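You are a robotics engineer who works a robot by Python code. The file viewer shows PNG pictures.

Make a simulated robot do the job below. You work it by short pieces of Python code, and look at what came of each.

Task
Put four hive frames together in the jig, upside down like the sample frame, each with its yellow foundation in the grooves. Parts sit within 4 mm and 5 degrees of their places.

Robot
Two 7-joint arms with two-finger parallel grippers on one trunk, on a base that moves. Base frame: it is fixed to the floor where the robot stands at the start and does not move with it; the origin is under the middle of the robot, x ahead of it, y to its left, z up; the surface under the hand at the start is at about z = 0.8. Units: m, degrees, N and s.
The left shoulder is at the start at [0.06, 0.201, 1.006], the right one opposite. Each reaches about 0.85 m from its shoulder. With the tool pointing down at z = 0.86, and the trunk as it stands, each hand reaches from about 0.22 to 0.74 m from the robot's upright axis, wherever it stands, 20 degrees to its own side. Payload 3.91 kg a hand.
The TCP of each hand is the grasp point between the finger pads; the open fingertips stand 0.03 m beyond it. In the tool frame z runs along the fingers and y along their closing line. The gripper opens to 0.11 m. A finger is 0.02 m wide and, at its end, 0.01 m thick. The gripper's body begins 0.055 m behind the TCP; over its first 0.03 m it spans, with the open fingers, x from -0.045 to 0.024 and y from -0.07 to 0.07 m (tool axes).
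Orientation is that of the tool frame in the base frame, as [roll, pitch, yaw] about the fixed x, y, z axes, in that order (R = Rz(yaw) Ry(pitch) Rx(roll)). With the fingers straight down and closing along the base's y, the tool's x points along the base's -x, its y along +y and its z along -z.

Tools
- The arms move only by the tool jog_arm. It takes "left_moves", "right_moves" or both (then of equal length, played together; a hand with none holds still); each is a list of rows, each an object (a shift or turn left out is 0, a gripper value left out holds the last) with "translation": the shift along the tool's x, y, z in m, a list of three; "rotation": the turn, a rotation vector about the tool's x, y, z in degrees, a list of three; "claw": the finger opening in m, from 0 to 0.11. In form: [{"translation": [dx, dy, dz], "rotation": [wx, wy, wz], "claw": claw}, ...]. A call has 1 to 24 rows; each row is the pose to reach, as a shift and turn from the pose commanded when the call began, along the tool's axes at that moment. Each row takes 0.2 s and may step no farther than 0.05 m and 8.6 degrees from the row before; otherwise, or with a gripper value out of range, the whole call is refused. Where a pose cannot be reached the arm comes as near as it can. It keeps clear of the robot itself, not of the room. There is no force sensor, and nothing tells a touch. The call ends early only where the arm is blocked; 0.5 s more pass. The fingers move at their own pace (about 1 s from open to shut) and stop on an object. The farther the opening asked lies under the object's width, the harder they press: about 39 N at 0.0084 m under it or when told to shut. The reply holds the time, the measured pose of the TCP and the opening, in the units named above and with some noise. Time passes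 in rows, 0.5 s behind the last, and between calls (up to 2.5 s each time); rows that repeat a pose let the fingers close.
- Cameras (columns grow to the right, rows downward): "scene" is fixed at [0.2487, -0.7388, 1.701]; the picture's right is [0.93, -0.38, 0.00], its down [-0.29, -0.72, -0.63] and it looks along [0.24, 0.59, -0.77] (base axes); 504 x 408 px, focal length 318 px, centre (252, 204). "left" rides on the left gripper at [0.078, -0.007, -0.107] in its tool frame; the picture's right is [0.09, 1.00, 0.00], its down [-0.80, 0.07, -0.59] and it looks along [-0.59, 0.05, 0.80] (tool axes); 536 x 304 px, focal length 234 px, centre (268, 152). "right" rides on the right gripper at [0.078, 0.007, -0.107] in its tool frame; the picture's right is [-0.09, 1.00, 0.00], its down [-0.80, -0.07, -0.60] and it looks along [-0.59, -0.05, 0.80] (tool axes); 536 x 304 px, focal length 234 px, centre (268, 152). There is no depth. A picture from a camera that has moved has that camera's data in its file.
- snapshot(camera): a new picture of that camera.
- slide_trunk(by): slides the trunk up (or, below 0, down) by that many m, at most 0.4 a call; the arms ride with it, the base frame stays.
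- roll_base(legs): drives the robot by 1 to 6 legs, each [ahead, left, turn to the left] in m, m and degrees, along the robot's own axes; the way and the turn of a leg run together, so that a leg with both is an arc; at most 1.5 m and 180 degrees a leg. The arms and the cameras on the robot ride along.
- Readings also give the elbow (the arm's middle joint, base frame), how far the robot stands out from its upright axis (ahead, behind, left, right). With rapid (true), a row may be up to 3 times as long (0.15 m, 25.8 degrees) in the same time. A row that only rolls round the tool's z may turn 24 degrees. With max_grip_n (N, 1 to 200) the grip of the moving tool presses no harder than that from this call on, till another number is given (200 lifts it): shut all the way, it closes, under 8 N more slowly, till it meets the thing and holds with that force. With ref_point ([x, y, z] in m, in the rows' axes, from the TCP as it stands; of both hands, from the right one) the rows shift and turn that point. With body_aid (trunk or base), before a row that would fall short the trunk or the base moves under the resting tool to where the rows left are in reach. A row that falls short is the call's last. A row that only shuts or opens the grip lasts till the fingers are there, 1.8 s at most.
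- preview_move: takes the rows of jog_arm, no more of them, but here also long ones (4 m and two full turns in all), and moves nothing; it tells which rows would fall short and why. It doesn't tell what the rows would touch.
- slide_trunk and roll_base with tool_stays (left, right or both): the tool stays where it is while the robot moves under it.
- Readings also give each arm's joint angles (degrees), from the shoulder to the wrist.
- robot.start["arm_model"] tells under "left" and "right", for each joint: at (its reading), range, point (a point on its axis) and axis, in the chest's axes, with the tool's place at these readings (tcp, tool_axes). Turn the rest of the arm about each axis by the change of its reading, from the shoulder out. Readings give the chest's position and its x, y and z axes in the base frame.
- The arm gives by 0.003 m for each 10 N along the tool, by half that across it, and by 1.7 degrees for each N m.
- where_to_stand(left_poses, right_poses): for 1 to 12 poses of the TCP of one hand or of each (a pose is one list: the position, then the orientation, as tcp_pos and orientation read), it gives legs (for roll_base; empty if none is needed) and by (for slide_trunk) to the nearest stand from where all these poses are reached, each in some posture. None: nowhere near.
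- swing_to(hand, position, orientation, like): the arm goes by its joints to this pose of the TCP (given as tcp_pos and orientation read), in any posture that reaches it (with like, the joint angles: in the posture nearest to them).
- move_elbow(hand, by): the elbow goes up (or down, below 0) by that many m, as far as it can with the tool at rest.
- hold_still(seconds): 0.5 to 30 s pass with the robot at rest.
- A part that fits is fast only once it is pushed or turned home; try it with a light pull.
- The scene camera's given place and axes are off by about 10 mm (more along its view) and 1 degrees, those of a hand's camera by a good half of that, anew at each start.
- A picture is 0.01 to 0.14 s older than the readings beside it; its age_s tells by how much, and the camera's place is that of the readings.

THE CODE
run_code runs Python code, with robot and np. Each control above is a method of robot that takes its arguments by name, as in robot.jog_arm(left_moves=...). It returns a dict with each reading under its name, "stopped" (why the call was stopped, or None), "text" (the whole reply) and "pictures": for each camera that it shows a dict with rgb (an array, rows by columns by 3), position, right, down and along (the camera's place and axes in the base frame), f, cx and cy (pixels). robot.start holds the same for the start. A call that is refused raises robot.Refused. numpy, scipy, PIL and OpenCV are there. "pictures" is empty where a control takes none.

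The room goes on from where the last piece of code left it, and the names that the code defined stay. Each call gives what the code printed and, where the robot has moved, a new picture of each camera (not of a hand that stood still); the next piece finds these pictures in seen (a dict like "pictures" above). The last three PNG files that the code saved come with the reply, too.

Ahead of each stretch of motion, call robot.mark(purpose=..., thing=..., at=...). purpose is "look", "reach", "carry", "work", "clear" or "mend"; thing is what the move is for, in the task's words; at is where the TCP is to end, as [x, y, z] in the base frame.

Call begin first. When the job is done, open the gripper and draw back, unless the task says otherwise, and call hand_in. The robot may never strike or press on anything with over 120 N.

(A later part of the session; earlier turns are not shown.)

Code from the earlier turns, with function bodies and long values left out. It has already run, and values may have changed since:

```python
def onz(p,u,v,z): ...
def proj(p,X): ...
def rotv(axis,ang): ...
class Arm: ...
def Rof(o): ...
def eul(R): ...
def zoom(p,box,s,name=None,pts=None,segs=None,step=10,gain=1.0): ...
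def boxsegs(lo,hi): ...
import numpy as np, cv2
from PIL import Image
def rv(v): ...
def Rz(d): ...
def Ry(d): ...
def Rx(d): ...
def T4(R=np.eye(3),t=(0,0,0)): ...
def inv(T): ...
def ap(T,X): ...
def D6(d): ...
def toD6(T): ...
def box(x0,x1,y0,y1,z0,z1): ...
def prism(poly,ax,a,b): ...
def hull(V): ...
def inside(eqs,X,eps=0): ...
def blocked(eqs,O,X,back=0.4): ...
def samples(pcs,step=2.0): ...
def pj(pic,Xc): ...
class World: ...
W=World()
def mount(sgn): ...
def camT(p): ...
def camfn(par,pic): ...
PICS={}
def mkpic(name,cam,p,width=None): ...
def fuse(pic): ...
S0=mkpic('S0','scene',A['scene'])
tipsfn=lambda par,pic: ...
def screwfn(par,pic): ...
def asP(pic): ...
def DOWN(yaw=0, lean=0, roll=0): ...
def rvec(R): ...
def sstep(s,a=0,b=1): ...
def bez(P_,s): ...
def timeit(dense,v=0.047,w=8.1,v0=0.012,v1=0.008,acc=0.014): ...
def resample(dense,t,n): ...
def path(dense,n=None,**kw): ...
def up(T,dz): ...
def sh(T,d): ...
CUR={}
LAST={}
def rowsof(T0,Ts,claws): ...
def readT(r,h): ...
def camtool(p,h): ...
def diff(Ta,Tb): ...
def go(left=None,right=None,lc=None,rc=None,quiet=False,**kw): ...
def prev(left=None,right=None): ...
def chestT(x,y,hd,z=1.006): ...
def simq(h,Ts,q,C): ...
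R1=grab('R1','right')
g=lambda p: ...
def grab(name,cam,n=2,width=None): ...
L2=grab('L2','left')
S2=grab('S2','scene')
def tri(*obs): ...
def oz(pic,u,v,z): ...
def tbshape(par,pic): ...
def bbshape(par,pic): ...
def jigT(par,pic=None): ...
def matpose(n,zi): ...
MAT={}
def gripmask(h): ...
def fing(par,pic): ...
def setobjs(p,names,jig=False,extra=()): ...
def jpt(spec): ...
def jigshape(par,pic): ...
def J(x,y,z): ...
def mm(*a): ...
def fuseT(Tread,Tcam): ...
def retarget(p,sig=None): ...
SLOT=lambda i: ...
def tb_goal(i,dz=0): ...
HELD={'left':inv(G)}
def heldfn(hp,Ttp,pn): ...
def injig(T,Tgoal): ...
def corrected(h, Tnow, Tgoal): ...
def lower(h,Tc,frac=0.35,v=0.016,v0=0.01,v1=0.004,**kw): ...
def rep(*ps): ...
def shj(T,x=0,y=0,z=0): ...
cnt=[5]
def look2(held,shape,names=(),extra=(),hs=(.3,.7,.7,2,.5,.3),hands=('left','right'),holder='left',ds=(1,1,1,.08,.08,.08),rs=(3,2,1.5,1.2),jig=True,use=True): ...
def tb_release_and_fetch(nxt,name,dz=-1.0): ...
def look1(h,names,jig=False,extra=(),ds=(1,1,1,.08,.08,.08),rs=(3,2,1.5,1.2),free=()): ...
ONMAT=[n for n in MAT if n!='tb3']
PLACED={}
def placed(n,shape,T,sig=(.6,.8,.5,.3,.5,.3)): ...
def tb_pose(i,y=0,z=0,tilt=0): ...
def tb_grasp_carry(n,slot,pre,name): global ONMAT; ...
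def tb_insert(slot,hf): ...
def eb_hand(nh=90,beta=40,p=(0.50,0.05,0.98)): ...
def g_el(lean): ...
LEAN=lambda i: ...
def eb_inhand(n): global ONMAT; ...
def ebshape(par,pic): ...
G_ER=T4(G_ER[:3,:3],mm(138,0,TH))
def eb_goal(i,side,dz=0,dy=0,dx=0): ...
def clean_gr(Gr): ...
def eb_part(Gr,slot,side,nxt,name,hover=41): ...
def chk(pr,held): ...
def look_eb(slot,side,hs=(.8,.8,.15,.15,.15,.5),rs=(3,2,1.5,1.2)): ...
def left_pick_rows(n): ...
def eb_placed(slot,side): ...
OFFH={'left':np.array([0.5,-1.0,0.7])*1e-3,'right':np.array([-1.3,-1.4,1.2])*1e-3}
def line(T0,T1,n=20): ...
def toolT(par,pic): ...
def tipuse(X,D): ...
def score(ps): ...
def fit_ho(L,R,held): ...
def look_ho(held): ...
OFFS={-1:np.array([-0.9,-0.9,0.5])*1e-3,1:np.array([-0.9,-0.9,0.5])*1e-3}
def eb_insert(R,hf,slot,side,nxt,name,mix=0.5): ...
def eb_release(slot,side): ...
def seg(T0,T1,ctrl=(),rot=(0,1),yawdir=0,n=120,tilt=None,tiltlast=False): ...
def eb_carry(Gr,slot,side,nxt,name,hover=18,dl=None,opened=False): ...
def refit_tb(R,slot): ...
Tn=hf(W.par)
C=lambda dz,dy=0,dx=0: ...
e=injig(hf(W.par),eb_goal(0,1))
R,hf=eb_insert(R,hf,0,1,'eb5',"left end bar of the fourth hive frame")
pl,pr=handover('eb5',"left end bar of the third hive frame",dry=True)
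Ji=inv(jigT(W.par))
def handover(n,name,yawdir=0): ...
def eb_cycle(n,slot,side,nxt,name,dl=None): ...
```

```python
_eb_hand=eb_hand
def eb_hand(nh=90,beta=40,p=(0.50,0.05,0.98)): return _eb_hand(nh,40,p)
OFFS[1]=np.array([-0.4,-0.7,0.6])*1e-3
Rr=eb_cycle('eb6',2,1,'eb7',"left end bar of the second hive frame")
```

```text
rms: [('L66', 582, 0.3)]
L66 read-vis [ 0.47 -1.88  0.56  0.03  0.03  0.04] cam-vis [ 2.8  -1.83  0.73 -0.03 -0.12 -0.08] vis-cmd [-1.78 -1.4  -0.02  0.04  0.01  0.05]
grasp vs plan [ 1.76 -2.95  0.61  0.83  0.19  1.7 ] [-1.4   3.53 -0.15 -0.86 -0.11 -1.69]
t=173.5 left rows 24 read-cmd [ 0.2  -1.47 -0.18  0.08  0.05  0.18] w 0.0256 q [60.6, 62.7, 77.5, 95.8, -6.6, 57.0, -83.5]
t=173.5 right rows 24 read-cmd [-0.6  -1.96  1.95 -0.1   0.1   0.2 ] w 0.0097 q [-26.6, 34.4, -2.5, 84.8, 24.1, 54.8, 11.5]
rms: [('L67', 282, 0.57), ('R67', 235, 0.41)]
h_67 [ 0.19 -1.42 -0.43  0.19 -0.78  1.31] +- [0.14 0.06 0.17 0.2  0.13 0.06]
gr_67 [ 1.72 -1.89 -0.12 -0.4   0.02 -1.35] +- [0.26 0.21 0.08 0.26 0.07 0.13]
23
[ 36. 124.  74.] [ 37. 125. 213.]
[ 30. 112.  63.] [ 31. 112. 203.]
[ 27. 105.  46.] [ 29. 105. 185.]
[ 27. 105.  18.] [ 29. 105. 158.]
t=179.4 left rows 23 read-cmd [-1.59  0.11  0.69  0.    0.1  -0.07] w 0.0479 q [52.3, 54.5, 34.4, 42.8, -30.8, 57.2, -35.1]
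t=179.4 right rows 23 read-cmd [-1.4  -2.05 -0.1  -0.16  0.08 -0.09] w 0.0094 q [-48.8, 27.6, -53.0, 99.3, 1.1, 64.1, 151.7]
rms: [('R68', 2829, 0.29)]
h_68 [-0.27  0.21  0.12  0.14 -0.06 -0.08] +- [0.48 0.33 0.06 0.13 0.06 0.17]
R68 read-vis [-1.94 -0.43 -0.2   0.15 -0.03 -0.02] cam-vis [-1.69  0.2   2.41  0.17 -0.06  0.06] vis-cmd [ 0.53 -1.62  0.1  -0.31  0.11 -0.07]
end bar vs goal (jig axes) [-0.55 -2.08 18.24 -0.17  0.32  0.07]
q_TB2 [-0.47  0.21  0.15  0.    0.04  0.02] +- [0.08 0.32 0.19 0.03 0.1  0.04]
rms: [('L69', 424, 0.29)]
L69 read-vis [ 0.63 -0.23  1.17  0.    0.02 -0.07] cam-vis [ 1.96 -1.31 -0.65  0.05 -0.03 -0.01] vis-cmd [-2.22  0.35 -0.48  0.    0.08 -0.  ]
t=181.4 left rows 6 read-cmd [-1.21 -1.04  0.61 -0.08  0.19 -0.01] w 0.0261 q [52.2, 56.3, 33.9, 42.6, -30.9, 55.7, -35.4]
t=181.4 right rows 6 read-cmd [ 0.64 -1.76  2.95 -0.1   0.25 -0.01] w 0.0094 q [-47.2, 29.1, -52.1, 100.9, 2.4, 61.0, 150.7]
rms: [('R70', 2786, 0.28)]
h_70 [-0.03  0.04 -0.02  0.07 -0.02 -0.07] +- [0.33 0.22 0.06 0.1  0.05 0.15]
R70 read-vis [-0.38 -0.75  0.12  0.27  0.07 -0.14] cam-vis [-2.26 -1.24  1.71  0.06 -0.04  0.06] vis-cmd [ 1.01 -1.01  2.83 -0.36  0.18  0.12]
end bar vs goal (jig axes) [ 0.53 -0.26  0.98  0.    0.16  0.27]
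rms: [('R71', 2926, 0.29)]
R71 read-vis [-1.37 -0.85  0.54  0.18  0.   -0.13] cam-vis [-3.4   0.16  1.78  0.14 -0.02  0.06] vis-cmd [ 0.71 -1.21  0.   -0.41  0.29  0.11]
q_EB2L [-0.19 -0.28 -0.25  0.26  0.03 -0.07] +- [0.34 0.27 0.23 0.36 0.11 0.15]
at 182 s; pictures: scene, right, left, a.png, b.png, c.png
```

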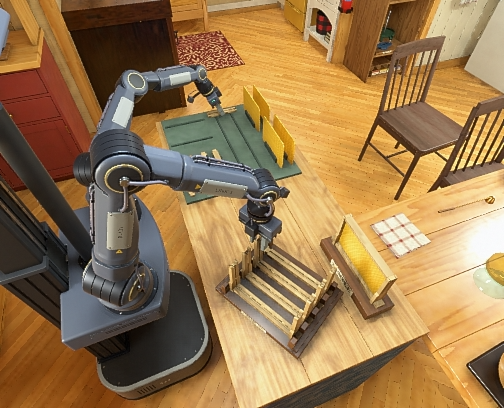

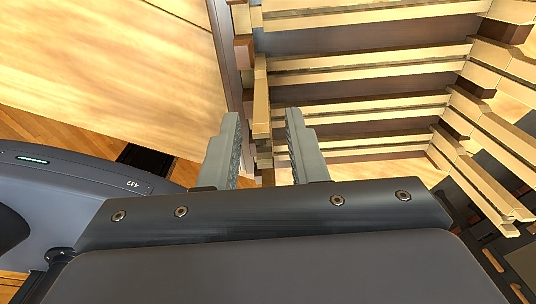

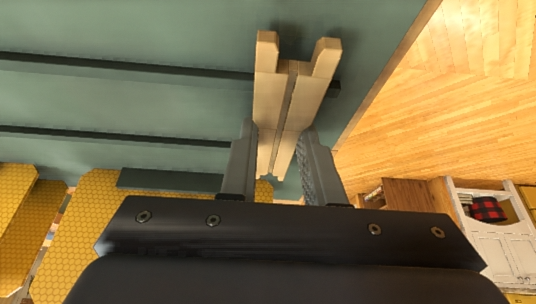

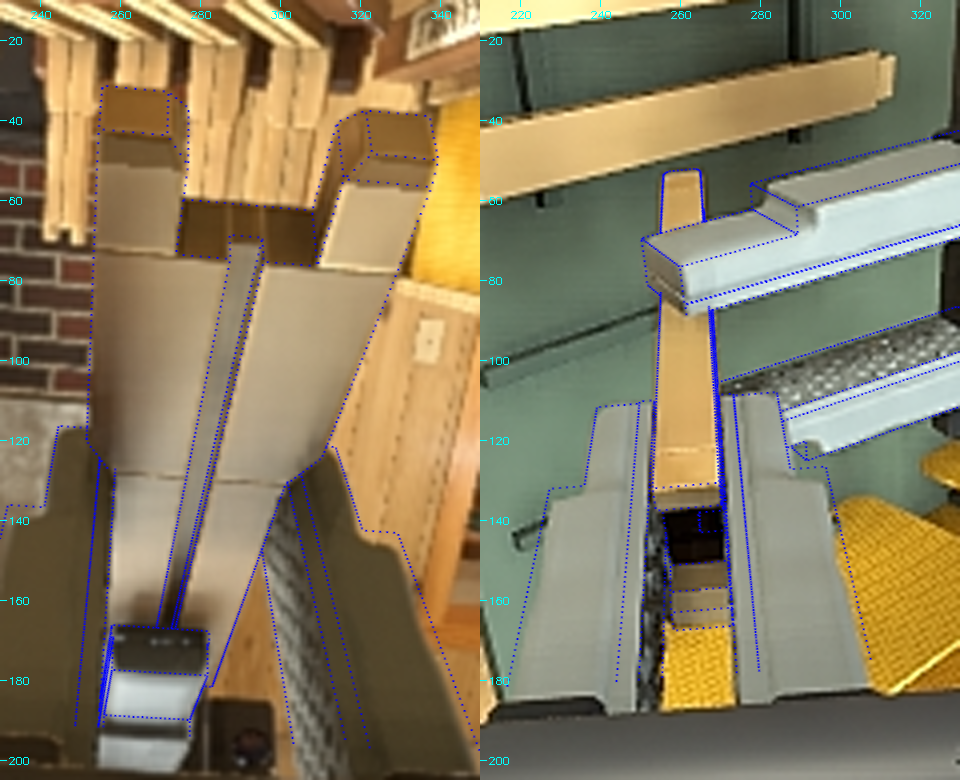

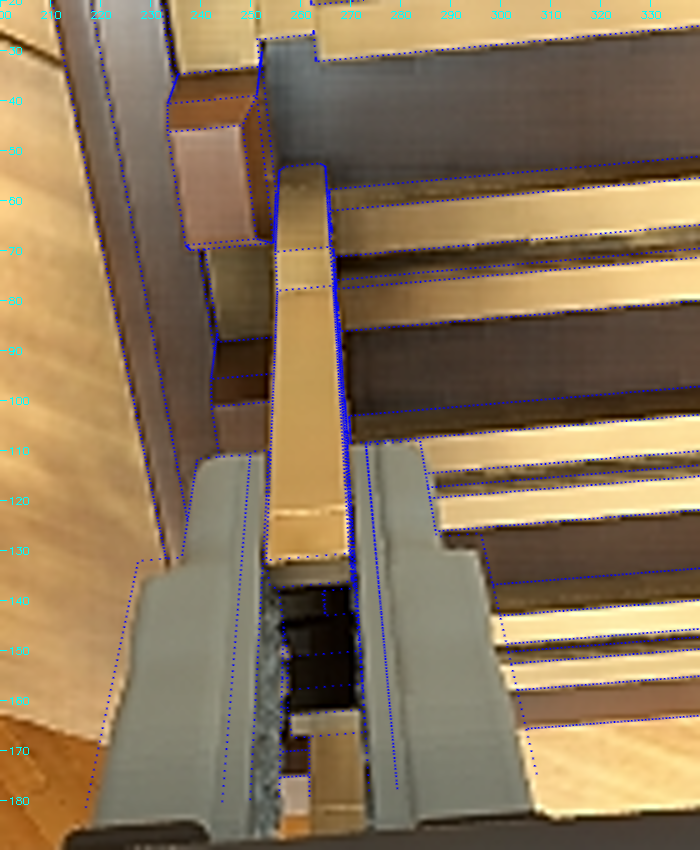

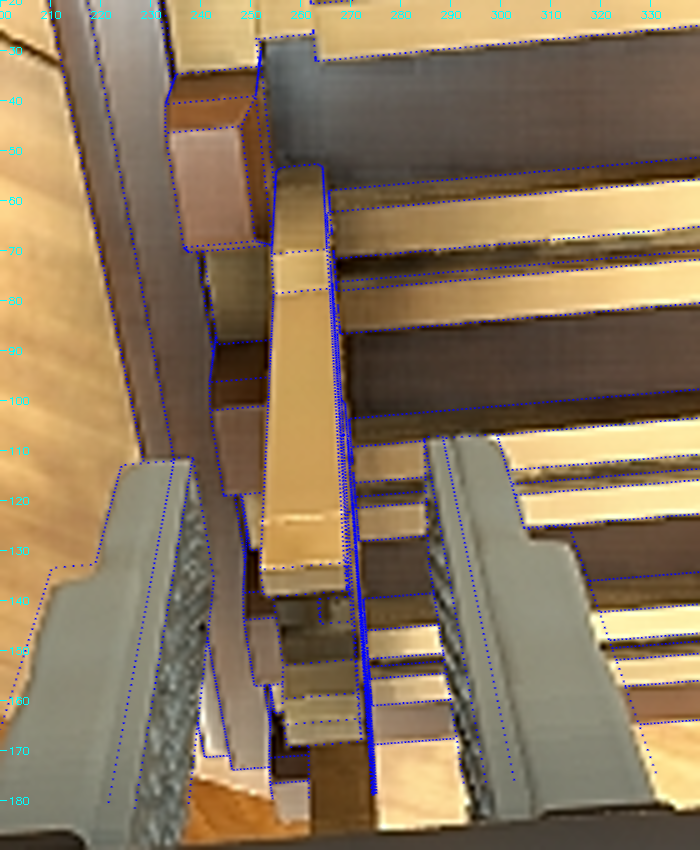

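```python
S3=grab('S3','scene'); setobjs(S3,[n for n in ONMAT if n[0]=='b'],True,list(PLACED.values()))
W.fit([S0,S2],['c_scene'],rs=(1.5,1.2),thr=6,sep=1.5,step=4)
W.draw(S3,(225,75,310,175),11,'a.png',model=False)
W.draw(PICS['R26'],(230,85,410,200),8,'b.png',model=False)
W.draw(R1,(420,160,536,250),10,'c.png',model=False);
```

```text
rms: [('S0', 755, 0.31), ('S2', 1746, 0.29)]
at 182 s; pictures: a.png, b.png, c.png
```

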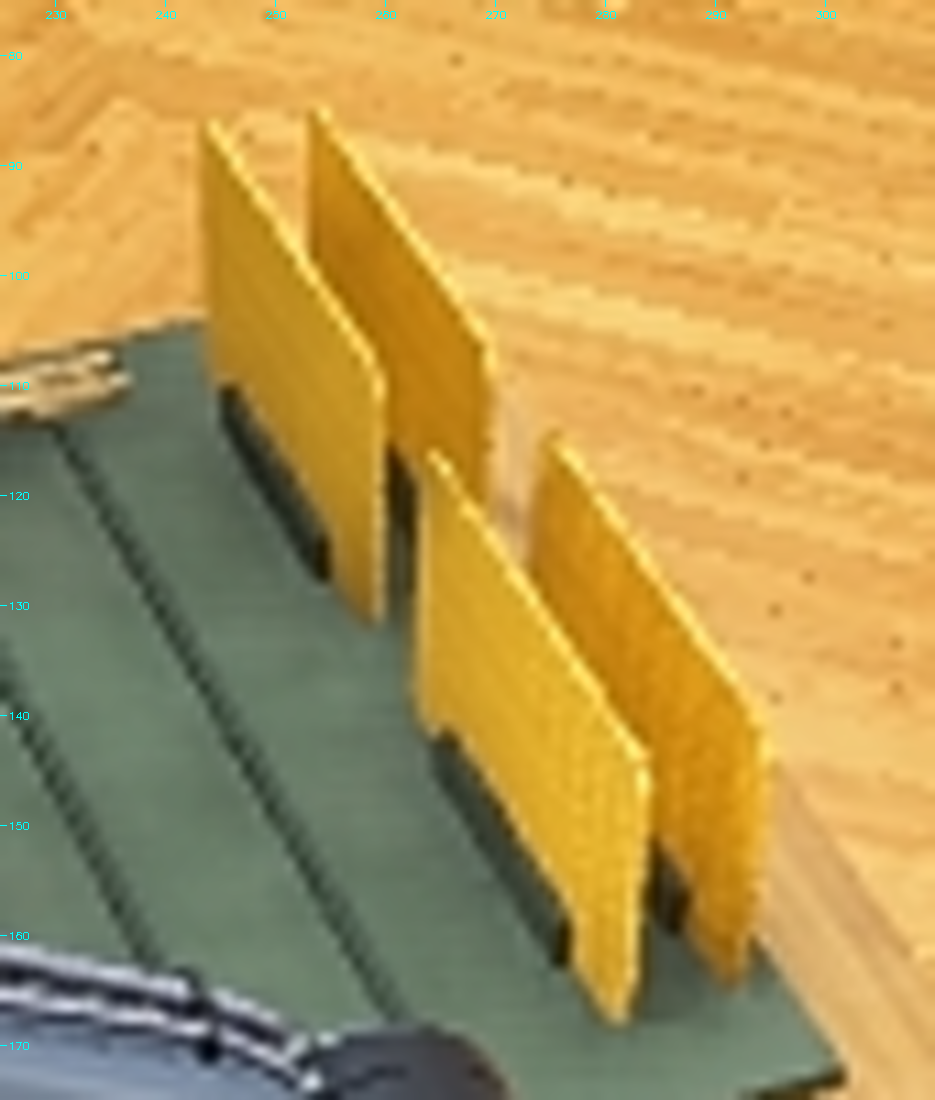

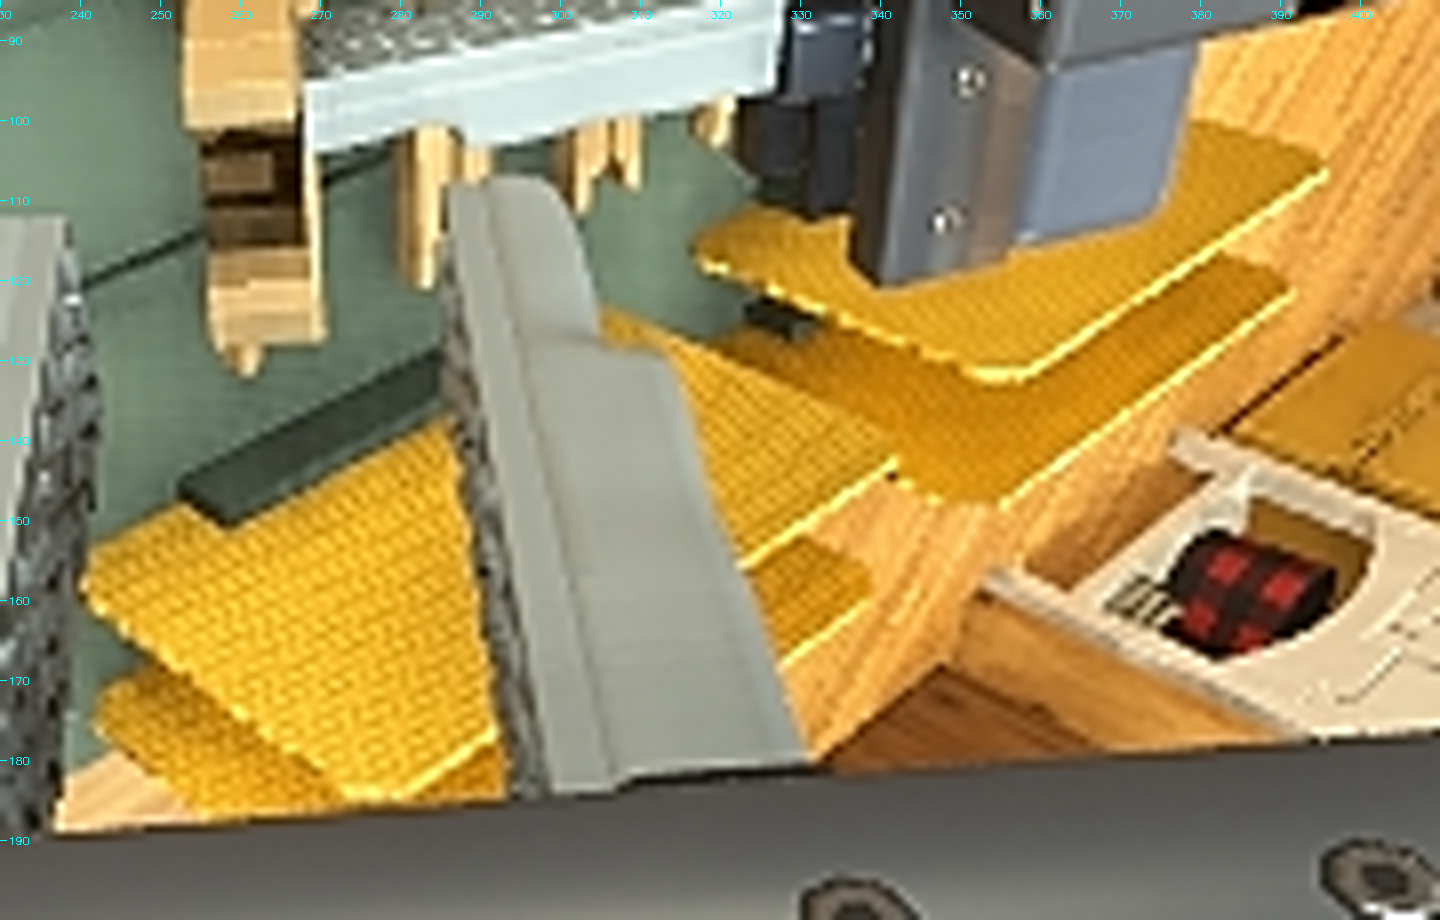

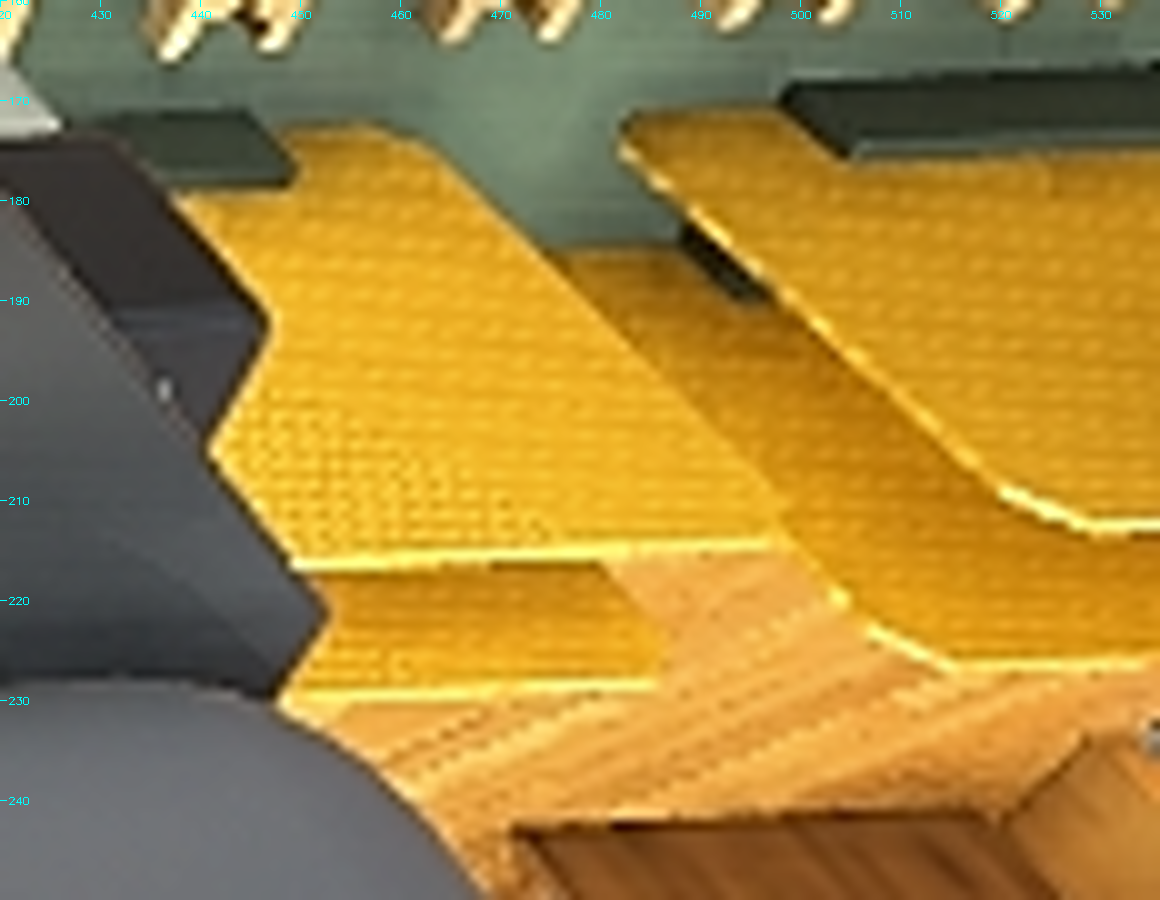

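```python
for a in [(R1,456,172.5),(R1,483.5,171.5),(R1,480,185),(PICS['L23'],268,182.5),(PICS['L23'],430,192.5),(PICS['L23'],478,197),(S3,281,168),(S3,292,164.5),(S3,258.5,132),(L2,10,19.5)]:
    print(a[0]['name'],a[1:],oz(*a,0.812))
print(tri((R1,528,212.3),(S3,258,106.5)),tri((R1,514,226.5),(S3,268.3,105)),tri((R1,497.5,214.3),(S3,264.5,116.3)),tri((R1,485.5,228.3),(S3,275.5,114.5)))
```

```text
R1 (456, 172.5) [0.7217 0.2768 0.812 ]
R1 (483.5, 171.5) [0.7253 0.3437 0.812 ]
R1 (480, 185) [0.7729 0.357  0.812 ]
L23 (268, 182.5) [0.7151 0.0944 0.812 ]
L23 (430, 192.5) [0.7212 0.2828 0.812 ]
L23 (478, 197) [0.7267 0.3437 0.812 ]
S3 (281, 168) [0.7163 0.0889 0.812 ]
S3 (292, 164.5) [0.7666 0.09   0.812 ]
S3 (258.5, 132) [0.7252 0.3387 0.812 ]
L2 (10, 19.5) [0.734  0.3385 0.812 ]
(array([0.7252, 0.3434, 0.9367]), array([3.5365, 3.5365])) (array([0.7691, 0.3367, 0.9381]), array([2.3185, 2.3185])) (array([0.7244, 0.279 , 0.9344]), array([0.8994, 0.8994])) (array([0.7733, 0.278 , 0.9322]), array([2.3706, 2.3706]))
at 182 s; pictures: none, as the robot has not moved
```

```python
def shshape(par,pic):
    w,h,t,cy,cz=par['sh']
    return [prism([(-w+cy,0),(w-cy,0),(w,cz),(w,h-cz),(w-cy,h),(-w+cy,h),(-w,h-cz),(-w,cz)],0,-t/2,t/2)]
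W.shapes['sh']=shshape; W.add('sh',[103,122,2.5,10,10],[3,4,1,3,3])
W.shapes['hold']=lambda par,pic:[box(-par['hold'][0],-2,-par['hold'][1],par['hold'][1],0,par['hold'][2]),box(2,par['hold'][0],-par['hold'][1],par['hold'][1],0,par['hold'][2])]
W.add('hold',[7,57,17],[3,5,5]); W.add('zsh',[812],[2])
SH={}
def shpose(n,tilt=True):
    def f(par,pic=None):
        x,y,a,t=par['p_'+n]; return T4(Rz(a)@Ry(t if tilt else 0),np.array([x,y,par['zsh'][0]])*1e-3)
    return f
for n,(x,y) in dict(sh0=(720,185),sh1=(729,434),sh2=(769,183),sh3=(778,432)).items():
    W.add('p_'+n,[x,y,-2.04,0],[5,5,.5,1.5]); SH[n]=shpose(n); MAT[n]=('sh',SH[n]); MAT['ho'+n[2]]=('hold',shpose(n,False))
SN=list(SH)+['ho%d'%i for i in range(4)]
def gripmask2(h):
    m=np.zeros((304,536),np.uint8)
    poly={'left':[(0,304),(58,304),(78,268),(95,250),(92,246),(122,193),(420,203),(453,207),(489,265),(483,272),(495,285),(506,304)],
          'right':[(0,304),(36,304),(60,270),(76,252),(68,243),(80,210),(95,191),(400,170),(433,169),(450,192),(456,225),(512,304)]}[h]
    cv2.fillPoly(m,[np.array(poly)],1); return m>0
for h in ['left','right']: W.mask[h]=gripmask2(h)
W.mask['left'][184:210,100:145]=True
def clone(p,names):
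    q=dict(p); q['objs']=[o if o[0]=='fing' else (o[0],o[1],False) for o in p['objs']]+[(MAT[n][0],MAT[n][1],True) for n in names]; q['m']=[]; return q
S3['objs']=[]
SP=[clone(PICS[n],SN) for n in ['L2','L23','L29','L38','L44','L50','L57','L63','L69','R0','R1','S3']]
W.fit(SP,['p_sh%d'%i for i in range(4)]+['sh','hold','zsh'],rs=(4,3,2,1.5,1.2),thr=8,sep=1.2,step=3)
W.show(['p_sh%d'%i for i in range(4)]+['sh','hold','zsh'])
W.draw(SP[-1],(225,75,310,175),9,'a.png'); W.draw(SP[-2],(400,150,536,250),8,'b.png'); W.draw(SP[0],(0,0,160,260),4,'c.png');
```

```text
rms: [('L2', 343, 0.29), ('L23', 232, 0.42), ('L29', 274, 0.25), ('L38', 310, 0.46), ('L44', 303, 0.27), ('L50', 278, 0.23), ('L57', 272, 0.28), ('L63', 329, 0.3), ('L69', 331, 0.29), ('R0', 512, 0.36), ('R1', 528, 0.3), ('S3', 1061, 0.49)]
p_sh0 [721.54 187.31  -1.89   0.61] +- [0.1  0.07 0.05 0.1 ]
p_sh1 [730.3  437.52  -1.78   0.22] +- [0.09 0.07 0.04 0.08]
p_sh2 [767.69 185.89  -2.25  -1.09] +- [0.42 0.26 0.17 0.23]
p_sh3 [777.14 434.74  -2.12  -1.15] +- [0.44 0.36 0.12 0.19]
sh [103.49 123.99  -1.1    9.95   9.18] +- [0.08 0.08 0.14 0.2  0.16]
hold [ 9.3  59.4  21.39] +- [0.08 0.07 0.05]
zsh [810.39] +- [0.05]
at 182 s; pictures: a.png, b.png, c.png
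```

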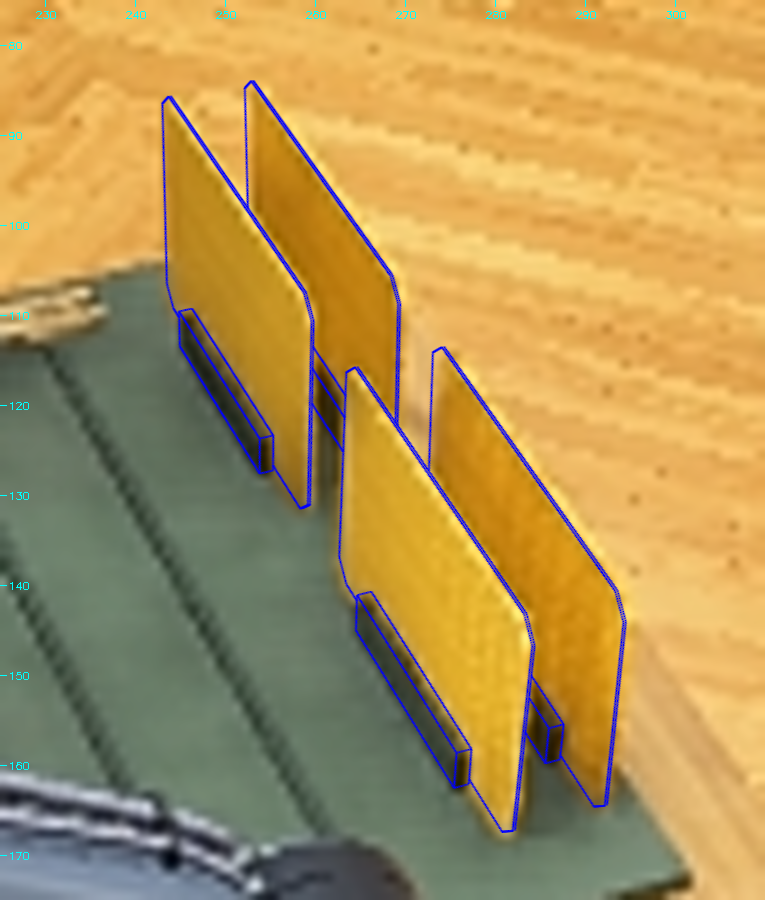

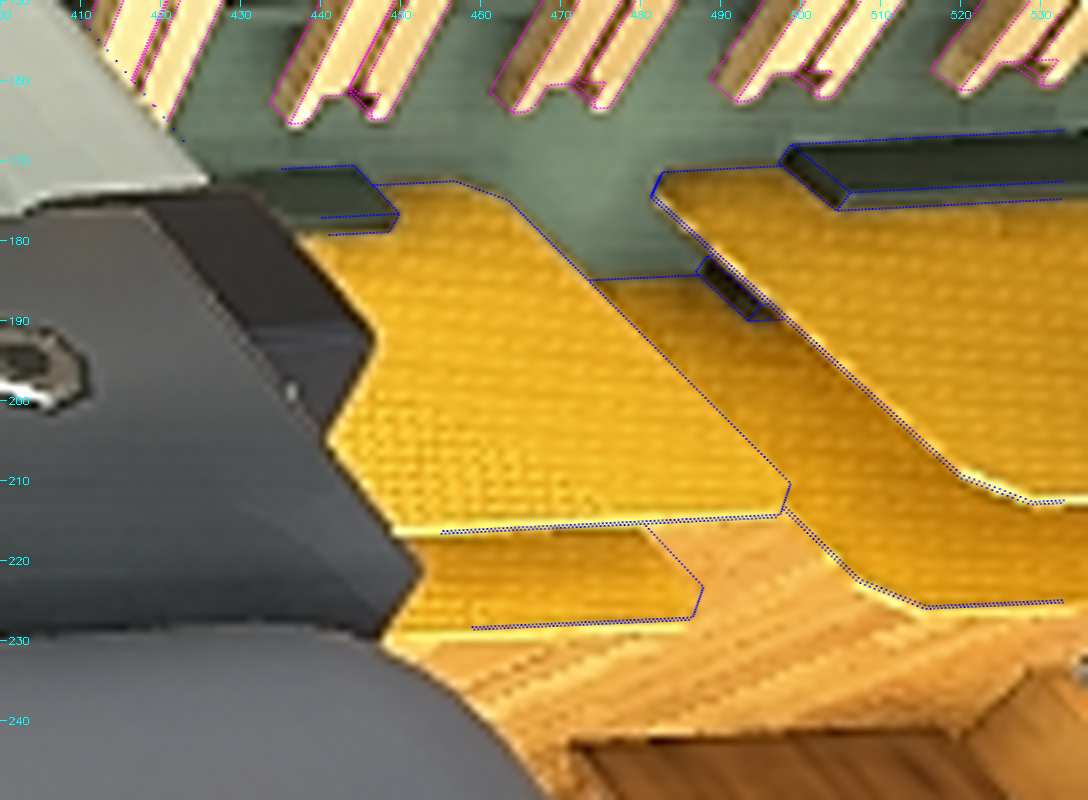

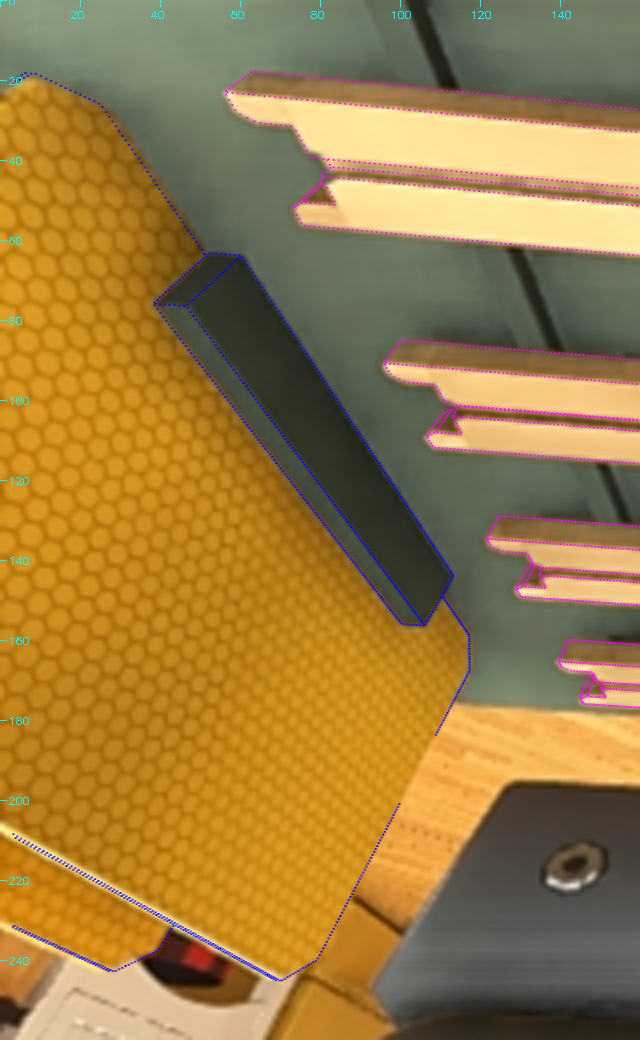

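```python
def eb_inhand(n):
    global ONMAT
    ONMAT=[m for m in ONMAT if m!=n]; G0=g_el(LEAN(int(n[2])))
    cnt[0]+=1; p=grab('L%d'%cnt[0],'left',3); W.add('g_'+n,np.zeros(6),[2,.3,1.5,.2,.5,.2]); P0=T4(t=mm(70,0,5))
    f=lambda par,pic=None:toolT(par,p)@inv(G0)@P0@D6(par['g_'+n])@inv(P0)
    setobjs(p,[],False,[('eb',f,True)]); W.fit([p],['g_'+n],rs=(3,2,1.5,1.2),thr=6); W.show(['g_'+n])
    G=inv(f(W.par))@toolT(W.par,p); HELD['left']=inv(G); return G,p
def dl_last():
    c=CUR['left']; return seg(c,T4(DOWN(-92),[0.60,0.245,0.94]),[c[:3,3]-0.07*c[:3,2],[0.57,0.22,0.99]],rot=(0.1,0.95))
OFFS[1]=np.array([0.4,-1.2,0.3])*1e-3
Rr=eb_cycle('eb7',3,1,None,"left end bar of the first hive frame",dl=dl_last)
```

```text
rms: [('L72', 267, 0.48)]
g_eb7 [-2.05 -0.28 -0.01  0.2  -0.   -0.8 ] +- [0.22 0.05 0.14 0.19 0.12 0.05]
t=187.9 left rows 24 read-cmd [ 0.4  -1.32  1.88 -0.04  0.24  0.27] w 0.0261 q [59.6, 62.0, 76.5, 94.7, -5.1, 58.6, -84.7]
t=187.9 right rows 24 read-cmd [ 0.8   0.44  1.55  0.2   0.3  -0.1 ] w 0.0097 q [-28.0, 34.7, -4.5, 84.7, 25.7, 54.9, 10.7]
rms: [('L73', 282, 0.77), ('R73', 220, 0.34)]
h_73 [-0.35 -0.33  0.03 -0.12 -0.32 -0.  ] +- [0.14 0.05 0.17 0.2  0.13 0.07]
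gr_73 [-0.55  1.18  0.06 -0.26 -0.27 -0.15] +- [0.26 0.19 0.09 0.28 0.07 0.11]
23
[ 84. 126.  74.] [ 83. 125. 211.]
[ 80. 114.  64.] [ 79. 113. 201.]
[ 79. 106.  46.] [ 77. 106. 183.]
[ 79. 106.  19.] [ 77. 106. 156.]
t=194.6 left rows 23 read-cmd [ 0.5 -1.9  0.7  0.   0.1 -0. ] w 0.048 q [29.6, 47.8, 46.1, 64.4, -52.5, 84.6, -77.5]
t=194.6 right rows 23 read-cmd [-0.65 -1.39  1.17 -0.02  0.05  0.1 ] w 0.0097 q [-48.3, 37.2, -56.0, 91.0, 10.9, 65.9, 146.9]
rms: [('R74', 3090, 0.34)]
h_74 [-0.42  0.36 -0.06  0.02  0.21  0.07] +- [0.48 0.3  0.07 0.14 0.06 0.14]
R74 read-vis [-1.    0.21  0.53  0.13 -0.07  0.01] cam-vis [-2.78  0.3   2.11  0.03 -0.11  0.11] vis-cmd [ 0.35 -1.6   0.64 -0.15  0.12  0.09]
end bar vs goal (jig axes) [-0.87 -1.22 18.91 -0.29  0.11  0.11]
q_TB3 [-0.68  0.13  0.1   0.    0.03 -0.03] +- [0.07 0.3  0.19 0.03 0.1  0.04]
t=196.0 right rows 6 read-cmd [-0.53 -1.93  1.65 -0.28  0.24 -0.22] w 0.0097 q [-46.9, 38.7, -55.1, 92.4, 12.0, 63.3, 146.6]
rms: [('R75', 2994, 0.34)]
h_75 [-0.27  0.12 -0.05  0.01  0.04 -0.02] +- [0.32 0.2  0.05 0.1  0.06 0.13]
R75 read-vis [-0.82 -0.61 -0.62  0.24 -0.06  0.05] cam-vis [-1.96 -0.79  1.55  0.26 -0.12  0.08] vis-cmd [ 0.29 -1.32  2.27 -0.53  0.29 -0.27]
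end bar vs goal (jig axes) [-0.92 -0.54 -0.01 -0.34  0.36 -0.35]
rms: [('R76', 3122, 0.36)]
R76 read-vis [-1.72 -0.59  0.82  0.17 -0.1   0.04] cam-vis [-2.71  0.47  1.29  0.14 -0.12  0.03] vis-cmd [-0.01 -1.64  0.63 -0.05  0.2  -0.26]
q_EB3L [-0.18 -0.1   0.56 -1.02  0.19 -1.42] +- [0.38 0.45 0.15 0.33 0.08 0.2 ]
at 197 s; pictures: scene, right, left, a.png, b.png, c.png
```

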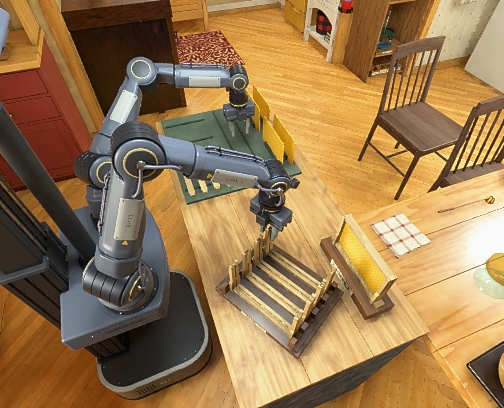

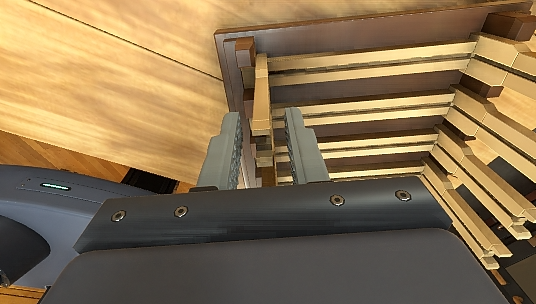

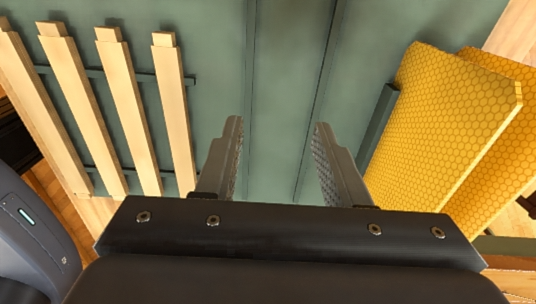

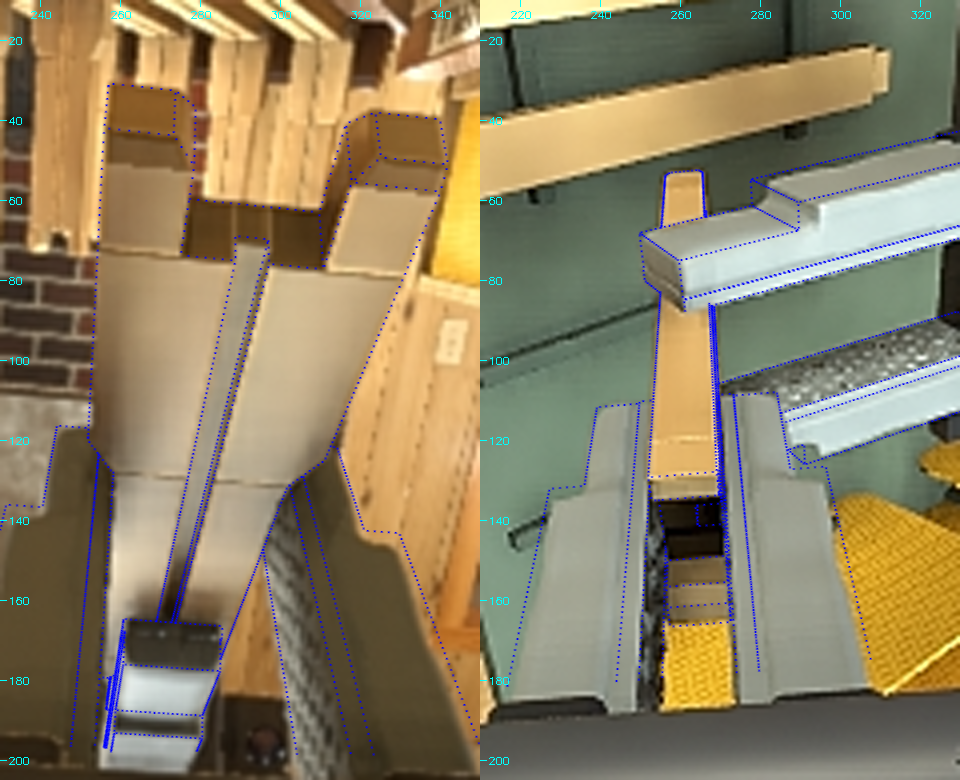

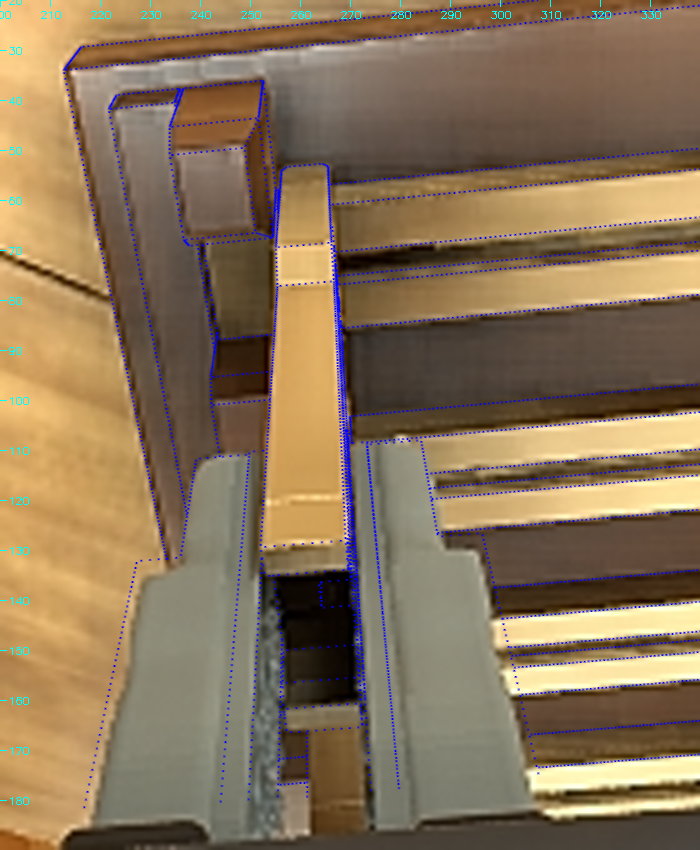

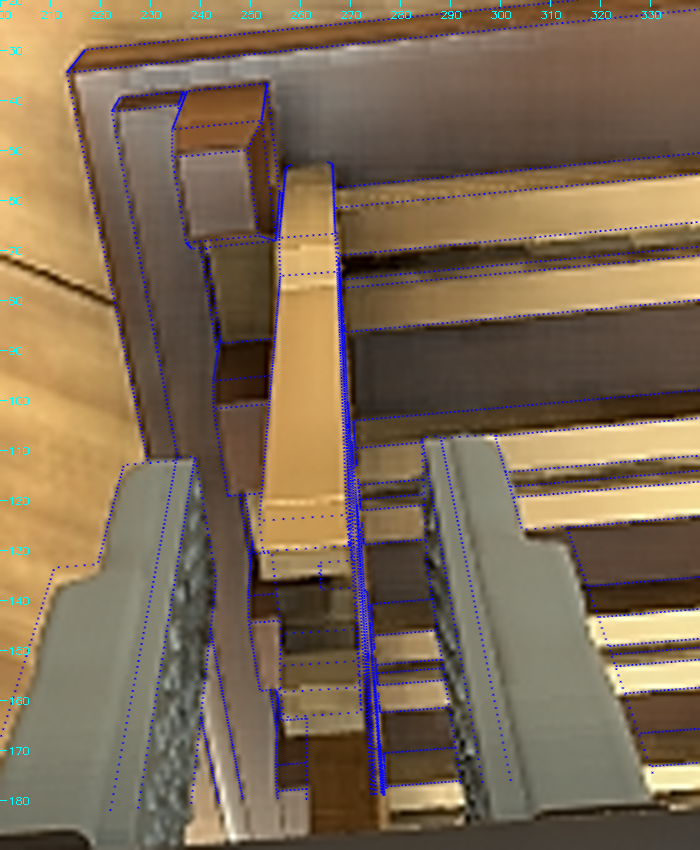

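```python
W.par['q_EB3L'][:]=[0,-0.9,0,0,0,0]; best=None
for w0,t0_ in ((-0.9,0),(0.9,0),(0,0.4),(0,-0.4),(0.9,0.3)):
    W.par['q_EB3L'][:]=[0,w0,0,0,0,t0_]; W.fit([Rr],['d_'+Rr['name'],'q_EB3L'],rs=(1.5,1.2),thr=6,show=False); s=score([Rr]); print(round(s),W.par['q_EB3L'].round(2))
    if best is None or s>best[0]: best=(s,W.par['q_EB3L'].copy())
W.par['q_EB3L'][:]=best[1]
c=CUR['right']; c1=up(c,0.036); Tp=T4(c[:3,:3],J(35,0,245))
robot.mark(purpose="clear",thing="end bars in the jig",at=Tp[:3,3].tolist())
r=go(None,path(line(c,c1)+seg(c1,Tp,[c1[:3,3]+[0,0,0.03]])[1:]))
Ro=look1('right',[],True,list(PLACED.values()))
Lo=look1('left',['bb%d'%i for i in range(4)]+SN)
W.draw(Ro,None,3,'a.png');W.draw(Lo,(0,0,536,260),3,'b.png');
```

```text
2222 [-0.24  0.36  0.19 -0.38  0.19 -0.12]
2221 [-0.28  0.68  0.21 -0.05  0.18 -0.22]
2218 [-0.29  0.66  0.22 -0.06  0.19 -0.21]
2222 [-0.28  0.75  0.02 -0.37  0.11 -0.26]
2203 [-0.11  0.36  0.28  0.2   0.23  0.19]
t=199.5 right rows 6 read-cmd [-1.03 -0.03  1.42  0.12  0.1  -0.22] w 0.0295 q [-37.8, 30.3, -59.3, 75.3, 6.8, 82.3, 136.2]
rms: [('R77', 3427, 0.38)]
R77 read-vis [-2.54 -0.14  0.09  0.04 -0.03 -0.04] cam-vis [-3.6   0.17  1.76  0.06 -0.04  0.05] vis-cmd [ 1.52  0.11  1.33  0.08  0.13 -0.19]
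rms: [('L78', 1672, 0.21)]
L78 read-vis [ 0.27 -0.96 -0.52  0.12 -0.12 -0.02] cam-vis [ 0.39 -2.69 -0.93  0.04 -0.06  0.01] vis-cmd [ 0.33 -1.14  1.22 -0.11  0.22  0.02]
at 199 s; pictures: scene, right, a.png, b.png
```

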